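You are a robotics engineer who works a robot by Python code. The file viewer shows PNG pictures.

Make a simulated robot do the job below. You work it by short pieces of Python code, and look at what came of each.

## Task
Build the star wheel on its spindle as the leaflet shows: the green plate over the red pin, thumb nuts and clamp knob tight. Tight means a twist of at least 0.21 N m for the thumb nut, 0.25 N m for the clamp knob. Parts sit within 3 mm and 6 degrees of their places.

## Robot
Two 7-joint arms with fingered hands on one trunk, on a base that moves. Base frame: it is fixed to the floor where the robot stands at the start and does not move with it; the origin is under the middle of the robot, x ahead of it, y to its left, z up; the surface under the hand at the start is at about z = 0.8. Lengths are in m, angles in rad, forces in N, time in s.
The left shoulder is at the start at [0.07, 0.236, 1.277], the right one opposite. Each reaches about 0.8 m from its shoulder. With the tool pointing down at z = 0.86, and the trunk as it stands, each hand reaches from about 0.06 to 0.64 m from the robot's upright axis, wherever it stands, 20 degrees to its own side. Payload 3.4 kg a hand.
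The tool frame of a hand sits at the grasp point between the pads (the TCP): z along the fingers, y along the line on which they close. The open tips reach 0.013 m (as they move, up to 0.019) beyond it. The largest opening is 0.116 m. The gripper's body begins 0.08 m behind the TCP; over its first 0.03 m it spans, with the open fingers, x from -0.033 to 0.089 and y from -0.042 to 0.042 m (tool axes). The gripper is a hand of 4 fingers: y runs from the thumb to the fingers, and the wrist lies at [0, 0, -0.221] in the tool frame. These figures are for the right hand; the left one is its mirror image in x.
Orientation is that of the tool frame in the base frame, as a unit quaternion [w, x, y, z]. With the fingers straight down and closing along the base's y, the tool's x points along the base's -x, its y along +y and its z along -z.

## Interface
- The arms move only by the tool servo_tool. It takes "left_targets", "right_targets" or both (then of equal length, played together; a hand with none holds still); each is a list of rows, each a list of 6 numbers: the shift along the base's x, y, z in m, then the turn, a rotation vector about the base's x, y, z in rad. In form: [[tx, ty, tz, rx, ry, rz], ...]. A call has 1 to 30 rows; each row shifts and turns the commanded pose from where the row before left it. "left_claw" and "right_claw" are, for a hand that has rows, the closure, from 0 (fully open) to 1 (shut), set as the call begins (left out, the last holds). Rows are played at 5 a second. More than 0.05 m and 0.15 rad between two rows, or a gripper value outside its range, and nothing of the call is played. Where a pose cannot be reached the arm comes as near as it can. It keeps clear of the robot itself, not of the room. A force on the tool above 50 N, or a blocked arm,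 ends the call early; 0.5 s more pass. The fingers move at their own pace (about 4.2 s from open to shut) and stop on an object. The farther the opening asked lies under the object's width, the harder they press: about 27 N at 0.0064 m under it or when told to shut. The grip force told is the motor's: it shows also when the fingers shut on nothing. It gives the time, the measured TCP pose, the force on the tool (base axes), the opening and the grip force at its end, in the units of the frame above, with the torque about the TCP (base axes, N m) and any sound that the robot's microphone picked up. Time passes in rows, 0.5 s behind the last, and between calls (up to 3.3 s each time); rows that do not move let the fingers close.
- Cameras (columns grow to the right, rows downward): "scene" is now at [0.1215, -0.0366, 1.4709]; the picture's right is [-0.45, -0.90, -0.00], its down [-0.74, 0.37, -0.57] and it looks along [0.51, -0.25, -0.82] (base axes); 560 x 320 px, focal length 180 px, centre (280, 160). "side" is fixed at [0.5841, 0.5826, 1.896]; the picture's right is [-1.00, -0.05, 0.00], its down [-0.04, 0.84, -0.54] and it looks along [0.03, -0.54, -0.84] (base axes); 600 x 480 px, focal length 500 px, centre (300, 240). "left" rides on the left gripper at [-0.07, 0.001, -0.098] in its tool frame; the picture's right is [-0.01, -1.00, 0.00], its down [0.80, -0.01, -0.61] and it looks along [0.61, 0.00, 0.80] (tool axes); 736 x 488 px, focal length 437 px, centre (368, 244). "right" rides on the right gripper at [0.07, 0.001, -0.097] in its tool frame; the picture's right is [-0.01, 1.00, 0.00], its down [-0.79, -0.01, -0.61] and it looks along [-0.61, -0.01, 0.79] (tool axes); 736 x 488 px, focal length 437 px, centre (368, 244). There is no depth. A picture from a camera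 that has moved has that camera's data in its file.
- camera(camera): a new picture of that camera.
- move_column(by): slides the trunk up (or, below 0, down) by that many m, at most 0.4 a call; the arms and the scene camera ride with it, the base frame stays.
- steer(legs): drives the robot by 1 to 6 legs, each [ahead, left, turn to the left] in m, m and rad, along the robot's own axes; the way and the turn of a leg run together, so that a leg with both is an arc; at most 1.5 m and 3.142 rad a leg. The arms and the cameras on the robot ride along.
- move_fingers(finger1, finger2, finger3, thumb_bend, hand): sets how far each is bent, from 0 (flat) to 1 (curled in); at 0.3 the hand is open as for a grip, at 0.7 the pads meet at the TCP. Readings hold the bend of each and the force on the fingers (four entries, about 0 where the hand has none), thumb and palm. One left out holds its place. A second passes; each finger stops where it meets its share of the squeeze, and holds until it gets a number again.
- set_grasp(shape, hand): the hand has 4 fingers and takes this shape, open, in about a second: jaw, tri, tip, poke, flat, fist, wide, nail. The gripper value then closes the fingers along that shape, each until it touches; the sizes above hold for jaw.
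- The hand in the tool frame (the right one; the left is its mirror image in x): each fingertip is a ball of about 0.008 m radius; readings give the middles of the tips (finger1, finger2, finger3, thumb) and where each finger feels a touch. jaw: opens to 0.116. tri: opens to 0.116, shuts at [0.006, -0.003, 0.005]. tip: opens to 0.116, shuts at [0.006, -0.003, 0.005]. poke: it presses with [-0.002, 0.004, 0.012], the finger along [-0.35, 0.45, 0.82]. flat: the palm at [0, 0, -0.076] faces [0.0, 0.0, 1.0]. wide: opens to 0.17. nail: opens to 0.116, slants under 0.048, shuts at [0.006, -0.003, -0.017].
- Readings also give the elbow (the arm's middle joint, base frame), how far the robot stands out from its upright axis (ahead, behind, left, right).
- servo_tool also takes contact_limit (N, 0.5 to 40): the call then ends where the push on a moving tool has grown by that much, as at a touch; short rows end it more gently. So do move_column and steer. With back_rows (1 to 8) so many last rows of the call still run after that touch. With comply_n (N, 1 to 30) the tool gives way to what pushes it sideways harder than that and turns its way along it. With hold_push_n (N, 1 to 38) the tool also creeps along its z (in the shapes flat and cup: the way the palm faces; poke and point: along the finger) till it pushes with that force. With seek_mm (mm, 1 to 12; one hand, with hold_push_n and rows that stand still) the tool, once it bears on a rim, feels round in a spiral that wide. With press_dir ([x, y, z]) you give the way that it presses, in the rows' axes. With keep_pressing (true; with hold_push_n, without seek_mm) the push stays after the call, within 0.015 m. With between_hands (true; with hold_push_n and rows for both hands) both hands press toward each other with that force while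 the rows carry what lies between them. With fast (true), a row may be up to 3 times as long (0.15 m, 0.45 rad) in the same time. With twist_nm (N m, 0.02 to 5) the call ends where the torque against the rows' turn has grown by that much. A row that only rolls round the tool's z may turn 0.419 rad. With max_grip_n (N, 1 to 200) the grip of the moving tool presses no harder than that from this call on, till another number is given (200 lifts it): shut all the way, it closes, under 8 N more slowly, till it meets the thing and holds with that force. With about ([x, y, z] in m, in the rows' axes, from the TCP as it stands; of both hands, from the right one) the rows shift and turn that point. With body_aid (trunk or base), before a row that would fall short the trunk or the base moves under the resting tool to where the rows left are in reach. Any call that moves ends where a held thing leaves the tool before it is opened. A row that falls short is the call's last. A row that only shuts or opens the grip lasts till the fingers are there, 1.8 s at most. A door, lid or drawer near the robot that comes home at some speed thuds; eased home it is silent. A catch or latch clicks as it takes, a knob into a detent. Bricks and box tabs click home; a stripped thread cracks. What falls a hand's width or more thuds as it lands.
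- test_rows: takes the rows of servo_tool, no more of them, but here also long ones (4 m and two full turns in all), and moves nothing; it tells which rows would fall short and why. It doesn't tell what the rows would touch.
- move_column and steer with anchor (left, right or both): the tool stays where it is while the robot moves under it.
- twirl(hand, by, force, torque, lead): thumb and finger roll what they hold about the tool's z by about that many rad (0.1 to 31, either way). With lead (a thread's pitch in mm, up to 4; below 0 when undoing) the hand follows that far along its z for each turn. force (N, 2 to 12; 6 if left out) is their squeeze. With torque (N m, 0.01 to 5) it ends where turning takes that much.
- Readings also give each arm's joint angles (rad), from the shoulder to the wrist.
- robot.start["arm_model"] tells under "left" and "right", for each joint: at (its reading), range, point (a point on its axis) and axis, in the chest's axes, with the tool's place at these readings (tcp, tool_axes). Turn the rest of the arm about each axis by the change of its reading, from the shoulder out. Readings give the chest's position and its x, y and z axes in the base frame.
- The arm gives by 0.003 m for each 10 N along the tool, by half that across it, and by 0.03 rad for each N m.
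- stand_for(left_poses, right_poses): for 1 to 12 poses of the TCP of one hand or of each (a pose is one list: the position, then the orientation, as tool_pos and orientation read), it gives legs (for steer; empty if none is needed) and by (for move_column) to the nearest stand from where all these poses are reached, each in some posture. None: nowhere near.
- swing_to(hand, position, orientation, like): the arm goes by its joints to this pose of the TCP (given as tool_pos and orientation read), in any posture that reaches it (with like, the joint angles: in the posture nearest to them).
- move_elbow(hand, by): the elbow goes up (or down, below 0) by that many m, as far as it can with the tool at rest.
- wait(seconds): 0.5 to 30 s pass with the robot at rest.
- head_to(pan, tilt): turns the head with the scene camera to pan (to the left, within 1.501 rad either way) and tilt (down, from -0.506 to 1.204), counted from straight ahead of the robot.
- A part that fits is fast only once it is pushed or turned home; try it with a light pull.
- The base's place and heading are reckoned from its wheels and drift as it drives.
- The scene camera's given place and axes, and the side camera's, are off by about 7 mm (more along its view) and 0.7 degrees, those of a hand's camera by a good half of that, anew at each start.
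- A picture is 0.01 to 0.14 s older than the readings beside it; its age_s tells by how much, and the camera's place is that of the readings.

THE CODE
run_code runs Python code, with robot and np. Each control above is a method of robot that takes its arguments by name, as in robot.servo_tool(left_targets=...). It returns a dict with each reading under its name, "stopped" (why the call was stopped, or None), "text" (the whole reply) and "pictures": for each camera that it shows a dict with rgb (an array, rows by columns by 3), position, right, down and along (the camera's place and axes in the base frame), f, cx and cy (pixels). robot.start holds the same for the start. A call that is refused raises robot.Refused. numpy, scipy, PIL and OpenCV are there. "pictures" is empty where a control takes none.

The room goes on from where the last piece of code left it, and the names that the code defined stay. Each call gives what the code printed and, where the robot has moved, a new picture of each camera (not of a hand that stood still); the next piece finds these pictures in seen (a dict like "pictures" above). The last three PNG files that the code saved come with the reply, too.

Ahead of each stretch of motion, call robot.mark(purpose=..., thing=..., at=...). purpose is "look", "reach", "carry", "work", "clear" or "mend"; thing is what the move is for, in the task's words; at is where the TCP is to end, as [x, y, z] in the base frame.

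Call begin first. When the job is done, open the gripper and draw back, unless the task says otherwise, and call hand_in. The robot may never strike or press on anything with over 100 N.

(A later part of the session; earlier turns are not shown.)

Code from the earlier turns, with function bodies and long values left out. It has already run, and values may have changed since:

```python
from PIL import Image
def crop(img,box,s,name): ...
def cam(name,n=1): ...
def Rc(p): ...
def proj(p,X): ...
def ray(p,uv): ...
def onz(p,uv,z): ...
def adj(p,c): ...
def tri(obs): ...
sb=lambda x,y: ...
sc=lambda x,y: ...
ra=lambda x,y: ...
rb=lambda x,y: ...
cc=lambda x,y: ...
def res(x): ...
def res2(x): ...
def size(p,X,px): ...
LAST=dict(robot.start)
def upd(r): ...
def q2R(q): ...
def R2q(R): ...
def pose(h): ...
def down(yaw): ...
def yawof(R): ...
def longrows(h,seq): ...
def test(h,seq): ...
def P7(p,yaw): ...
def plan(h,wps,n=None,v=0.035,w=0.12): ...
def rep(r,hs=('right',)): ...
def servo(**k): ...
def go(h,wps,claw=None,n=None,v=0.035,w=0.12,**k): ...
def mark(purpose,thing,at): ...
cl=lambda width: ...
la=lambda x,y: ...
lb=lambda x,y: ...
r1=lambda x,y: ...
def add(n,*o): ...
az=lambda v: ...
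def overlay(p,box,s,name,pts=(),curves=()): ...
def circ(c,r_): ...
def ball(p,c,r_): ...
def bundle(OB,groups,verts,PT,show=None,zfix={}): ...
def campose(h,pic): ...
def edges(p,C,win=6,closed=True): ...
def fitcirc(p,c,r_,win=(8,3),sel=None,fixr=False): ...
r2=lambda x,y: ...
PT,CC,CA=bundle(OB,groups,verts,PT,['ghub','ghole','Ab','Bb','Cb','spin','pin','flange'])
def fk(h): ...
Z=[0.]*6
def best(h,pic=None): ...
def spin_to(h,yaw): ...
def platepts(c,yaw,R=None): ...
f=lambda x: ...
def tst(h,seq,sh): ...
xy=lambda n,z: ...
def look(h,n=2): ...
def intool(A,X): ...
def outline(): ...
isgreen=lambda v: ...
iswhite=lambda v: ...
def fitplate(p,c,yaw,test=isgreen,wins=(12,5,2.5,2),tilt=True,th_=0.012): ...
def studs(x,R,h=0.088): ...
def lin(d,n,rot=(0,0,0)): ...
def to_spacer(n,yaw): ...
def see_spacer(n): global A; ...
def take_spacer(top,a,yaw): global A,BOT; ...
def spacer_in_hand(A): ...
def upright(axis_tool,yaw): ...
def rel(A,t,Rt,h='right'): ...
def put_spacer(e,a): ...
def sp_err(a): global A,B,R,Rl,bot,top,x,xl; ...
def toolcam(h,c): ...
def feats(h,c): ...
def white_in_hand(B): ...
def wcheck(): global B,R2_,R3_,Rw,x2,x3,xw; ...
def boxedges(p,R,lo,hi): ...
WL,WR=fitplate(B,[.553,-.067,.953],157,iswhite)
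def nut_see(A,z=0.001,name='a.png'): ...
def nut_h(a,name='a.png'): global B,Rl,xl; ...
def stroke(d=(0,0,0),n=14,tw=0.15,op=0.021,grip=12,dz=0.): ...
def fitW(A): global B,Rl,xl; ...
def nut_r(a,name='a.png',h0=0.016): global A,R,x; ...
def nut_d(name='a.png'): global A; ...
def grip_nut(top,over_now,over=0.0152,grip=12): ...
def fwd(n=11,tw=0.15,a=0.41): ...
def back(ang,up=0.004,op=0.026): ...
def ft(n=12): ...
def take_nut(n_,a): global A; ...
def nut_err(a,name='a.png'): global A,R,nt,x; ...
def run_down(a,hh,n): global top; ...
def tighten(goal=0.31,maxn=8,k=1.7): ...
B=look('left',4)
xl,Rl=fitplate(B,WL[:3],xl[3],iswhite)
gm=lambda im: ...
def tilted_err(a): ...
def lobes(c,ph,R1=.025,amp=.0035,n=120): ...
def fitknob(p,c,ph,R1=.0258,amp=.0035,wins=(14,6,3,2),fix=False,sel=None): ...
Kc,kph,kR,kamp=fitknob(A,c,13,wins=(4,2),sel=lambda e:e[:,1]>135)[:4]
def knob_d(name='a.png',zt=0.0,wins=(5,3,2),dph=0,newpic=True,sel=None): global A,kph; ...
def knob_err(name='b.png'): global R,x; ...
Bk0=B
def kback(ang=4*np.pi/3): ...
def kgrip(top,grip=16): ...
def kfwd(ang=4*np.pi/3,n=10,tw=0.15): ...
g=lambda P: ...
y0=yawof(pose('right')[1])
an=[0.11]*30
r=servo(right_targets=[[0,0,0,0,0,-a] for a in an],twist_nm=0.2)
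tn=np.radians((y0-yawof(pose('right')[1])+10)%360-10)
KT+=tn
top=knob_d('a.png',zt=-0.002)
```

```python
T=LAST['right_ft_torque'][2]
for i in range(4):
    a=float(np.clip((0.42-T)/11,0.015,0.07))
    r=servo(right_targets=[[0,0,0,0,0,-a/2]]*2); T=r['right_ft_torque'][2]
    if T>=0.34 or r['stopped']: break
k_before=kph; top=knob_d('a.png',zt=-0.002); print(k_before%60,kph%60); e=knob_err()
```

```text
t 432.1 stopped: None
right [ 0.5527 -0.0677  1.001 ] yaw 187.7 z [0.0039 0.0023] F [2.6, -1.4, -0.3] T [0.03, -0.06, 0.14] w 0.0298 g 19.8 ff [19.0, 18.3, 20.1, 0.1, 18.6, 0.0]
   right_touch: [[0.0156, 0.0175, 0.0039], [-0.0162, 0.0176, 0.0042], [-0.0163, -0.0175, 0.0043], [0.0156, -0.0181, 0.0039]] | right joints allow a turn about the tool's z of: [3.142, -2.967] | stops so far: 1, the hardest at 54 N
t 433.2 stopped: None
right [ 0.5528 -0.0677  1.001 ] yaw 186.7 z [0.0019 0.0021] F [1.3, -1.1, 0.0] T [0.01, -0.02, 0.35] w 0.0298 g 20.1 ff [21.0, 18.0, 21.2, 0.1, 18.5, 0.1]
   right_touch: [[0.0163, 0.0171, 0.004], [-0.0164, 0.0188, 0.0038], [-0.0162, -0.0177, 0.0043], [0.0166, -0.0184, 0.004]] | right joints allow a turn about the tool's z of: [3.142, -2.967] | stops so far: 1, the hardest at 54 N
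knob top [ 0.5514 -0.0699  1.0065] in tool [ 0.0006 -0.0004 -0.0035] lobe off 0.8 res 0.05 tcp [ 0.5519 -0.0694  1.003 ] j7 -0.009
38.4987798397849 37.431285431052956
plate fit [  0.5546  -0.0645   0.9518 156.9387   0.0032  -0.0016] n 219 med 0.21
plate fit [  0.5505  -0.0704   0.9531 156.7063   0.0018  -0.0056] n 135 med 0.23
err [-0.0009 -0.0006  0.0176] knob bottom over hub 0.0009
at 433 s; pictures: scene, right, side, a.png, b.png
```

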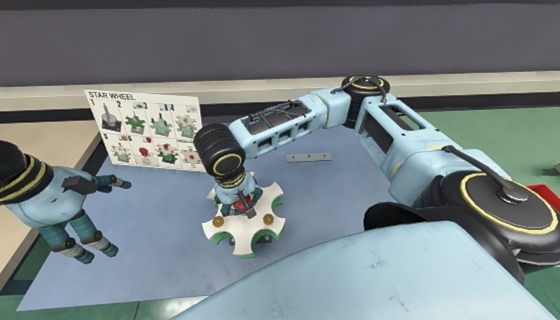

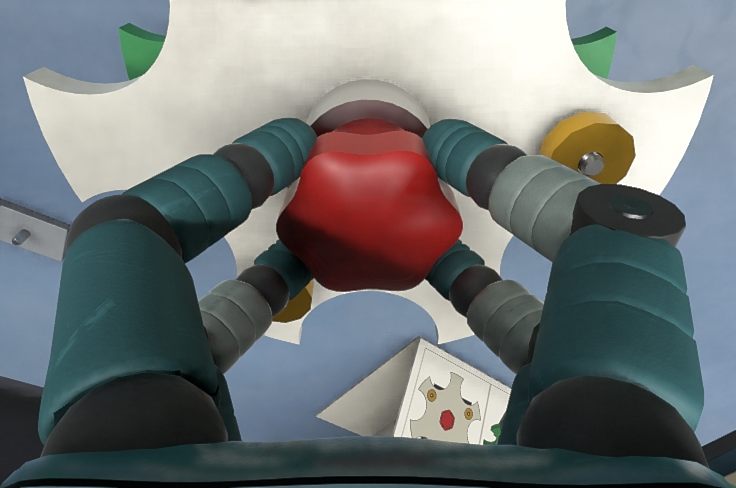

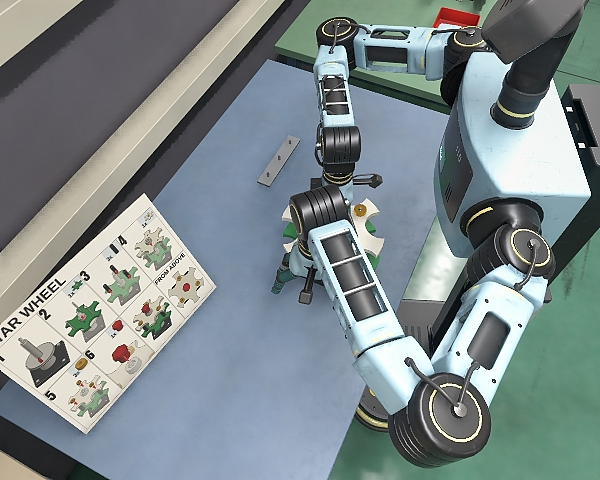

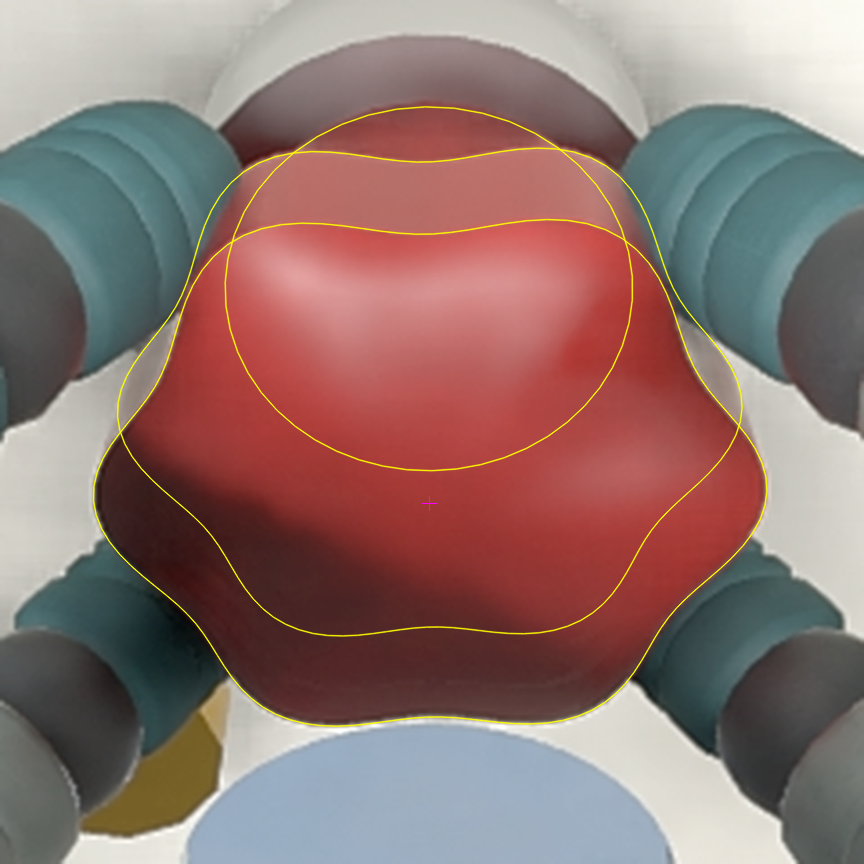

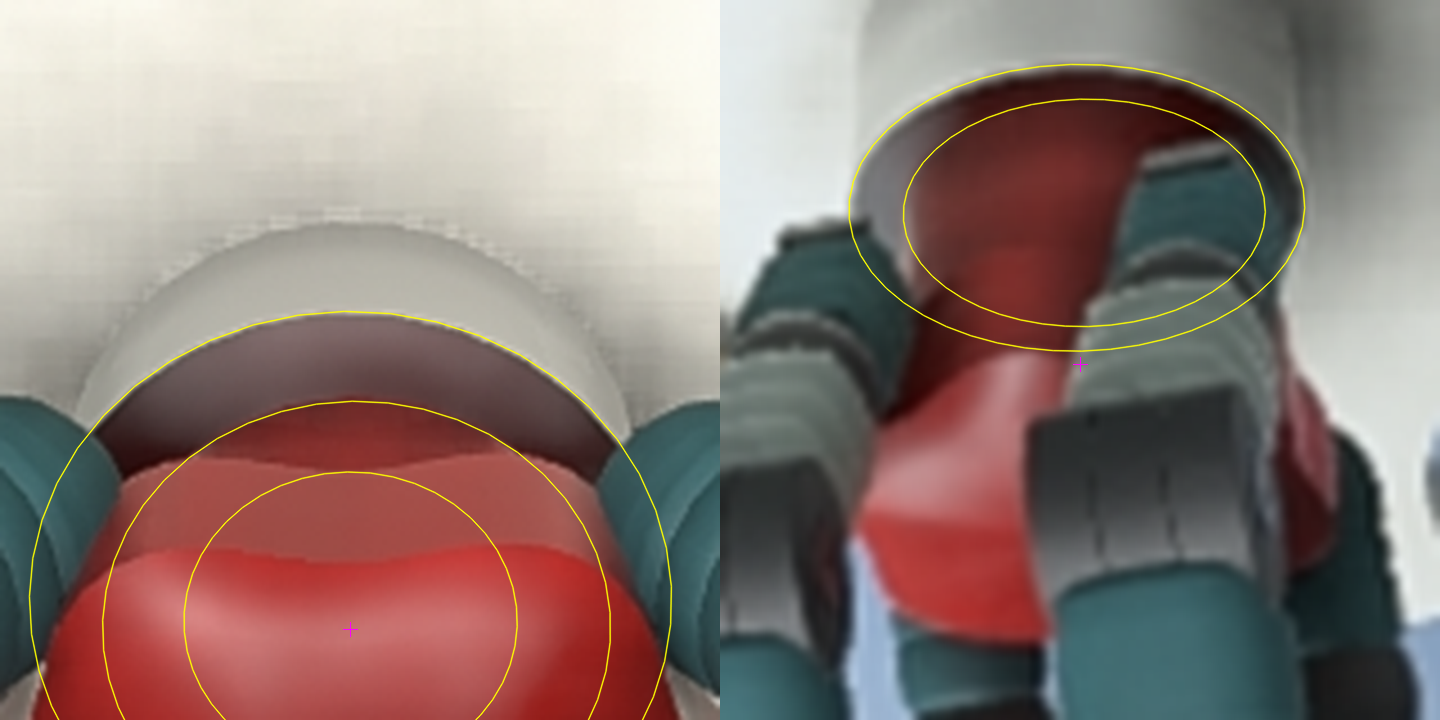

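```python
p,Rt=pose('right'); tg=np.array([0.55,-0.20,1.12])
rows=[Z,Z]+plan('right',[(p+[0,0,0.045],Rt),(p+[0,-0.04,0.095],Rt),(tg,Rt)],v=0.025)
tr=robot.test_rows(right_targets=rows)['text']; print(tr[:100]); assert tr.startswith('every row')
mark('clear','clamp knob',tg)
r=servo(right_targets=rows,right_claw=cl(0.09))
B=look('left',6); A=look('right',4); S=adj(cam('side',6),CC['S']); C=adj(cam('scene',8),CC['C'])
xl,Rl=fitplate(B,WL[:3],xl[3],iswhite)
u=proj(B,xl[:3])[0].astype(int)
crop(B['rgb'],(u[0]-160,u[1]-170,u[0]+160,u[1]+110),3.5,'a.png')
kt=xl[:3]+[0,0,.02+.0333]
overlay(B,(u[0]-50,u[1]-20,u[0]+50,u[1]+100),7,'b.png',[kt],[lobes(kt,kph,.026,.0033),circ(xl[:3]+[0,0,.02],.024)])
crop(C['rgb'],(80,80,340,270),4,'c.png')
```

```text
every row is in reach
right fingertips at the last pose, as now bent (base frame): [[0.529, -0.181, 
t 437.9 stopped: None
right [ 0.5488 -0.2002  1.121 ] yaw 186.1 z [0.0019 0.0021] F [-0.1, 0.0, 0.5] T [0.02, 0.03, -0.02] w 0.0913 g 0.1 ff [0.0, 0.0, 0.0, 0.0, 0.0, 0.0]
   right joints allow a turn about the tool's z of: [3.316, -2.793] | stops so far: 1, the hardest at 54 N
plate fit [  0.5548  -0.0644   0.9517 157.0307   0.0031  -0.0015] n 222 med 0.19
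at 438 s; pictures: scene, right, side, a.png, b.png, c.png
```

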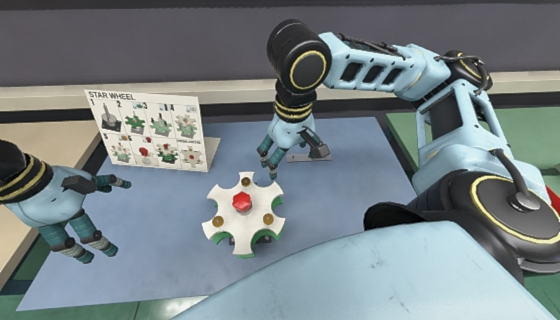

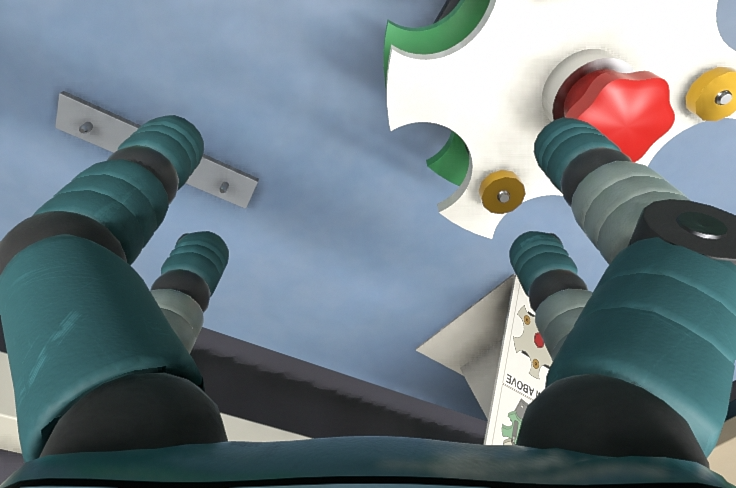

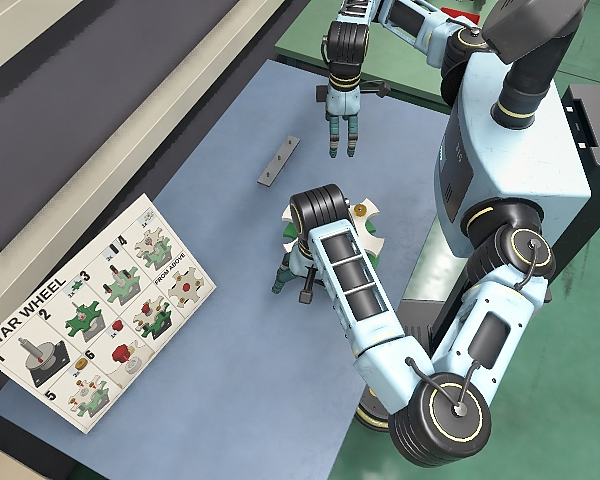

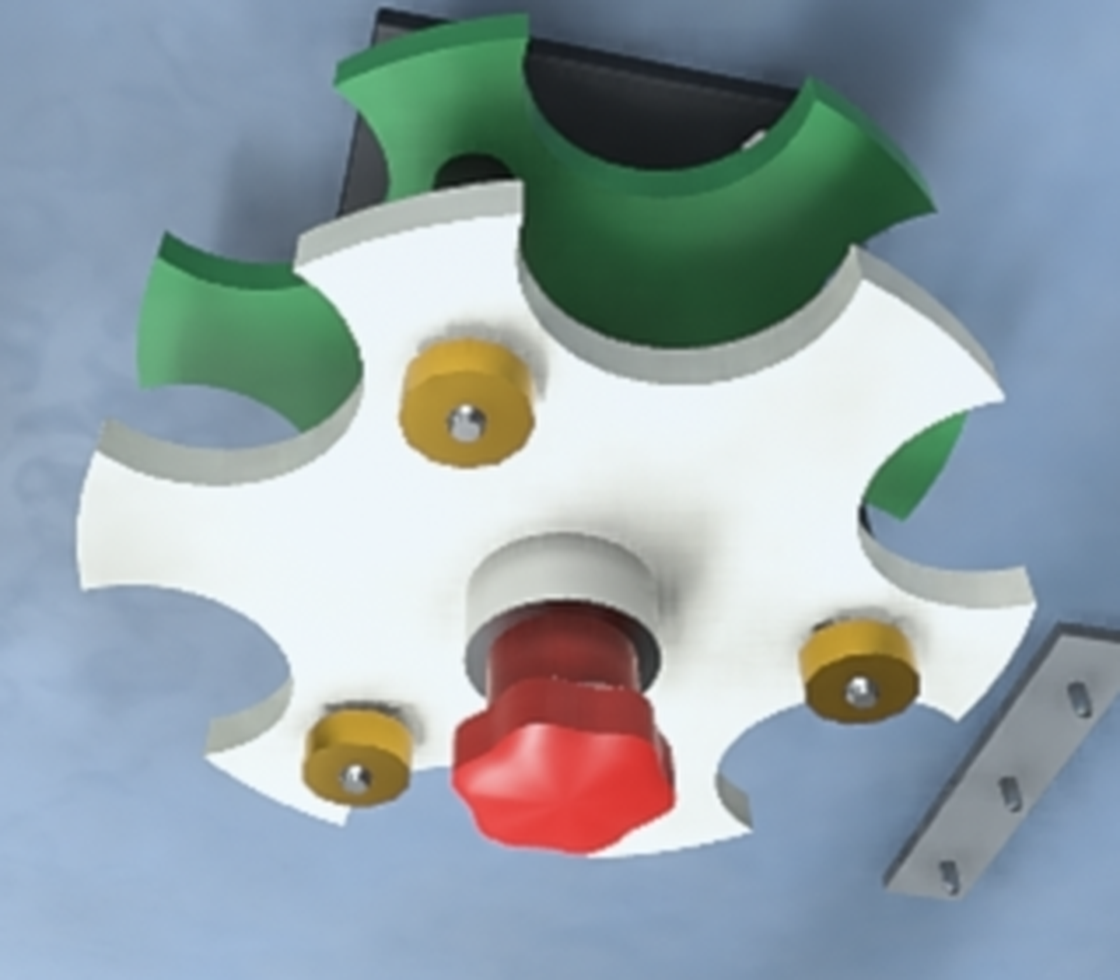

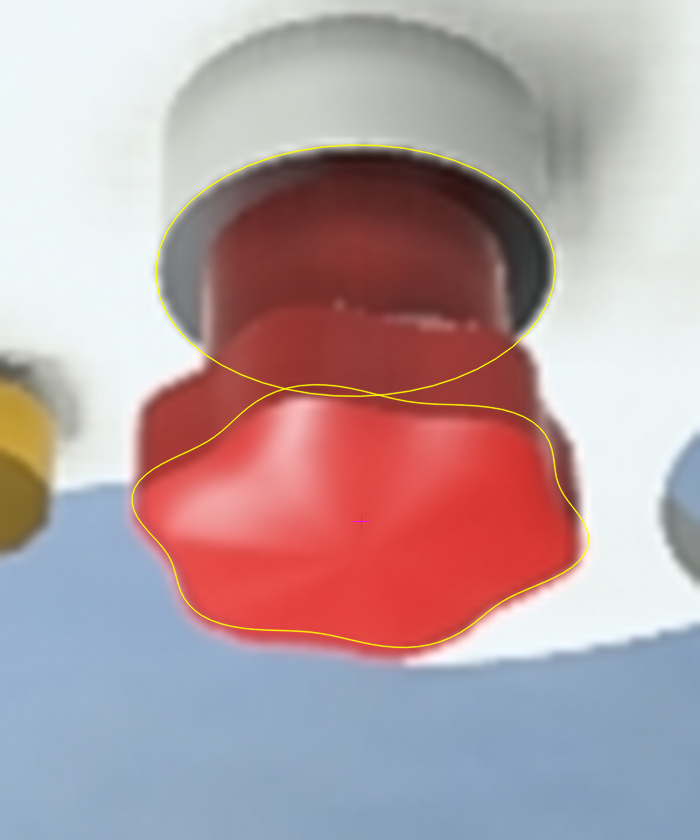

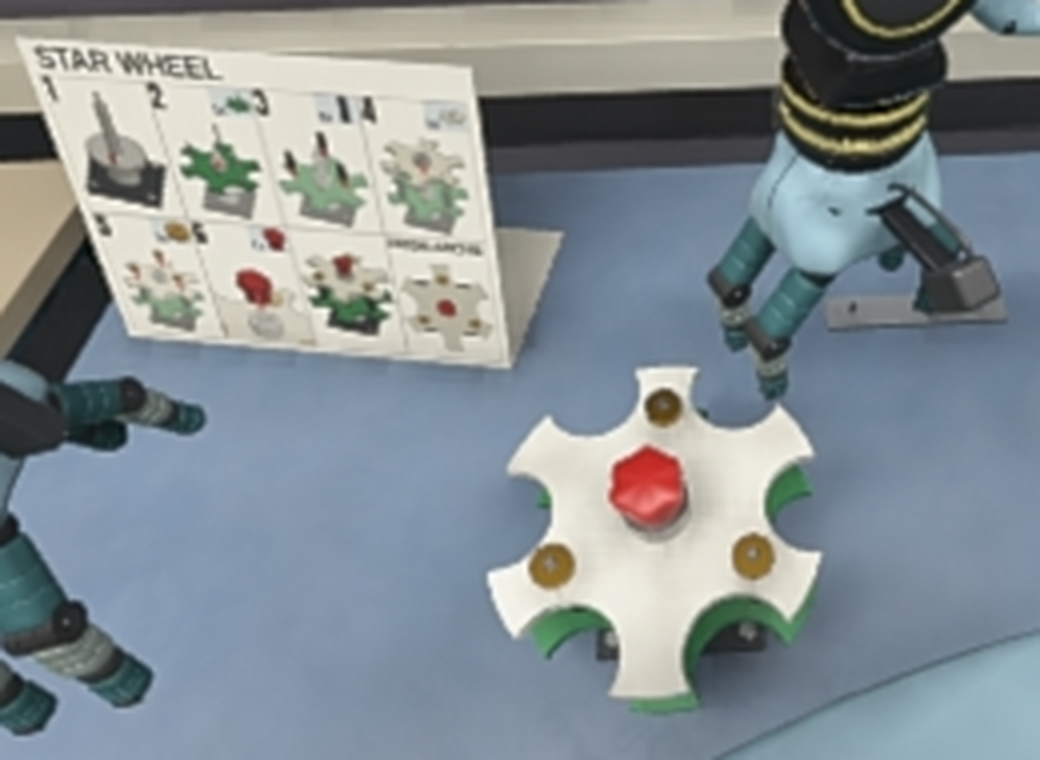

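Request:
hand_in()

```text
Handed in.
```

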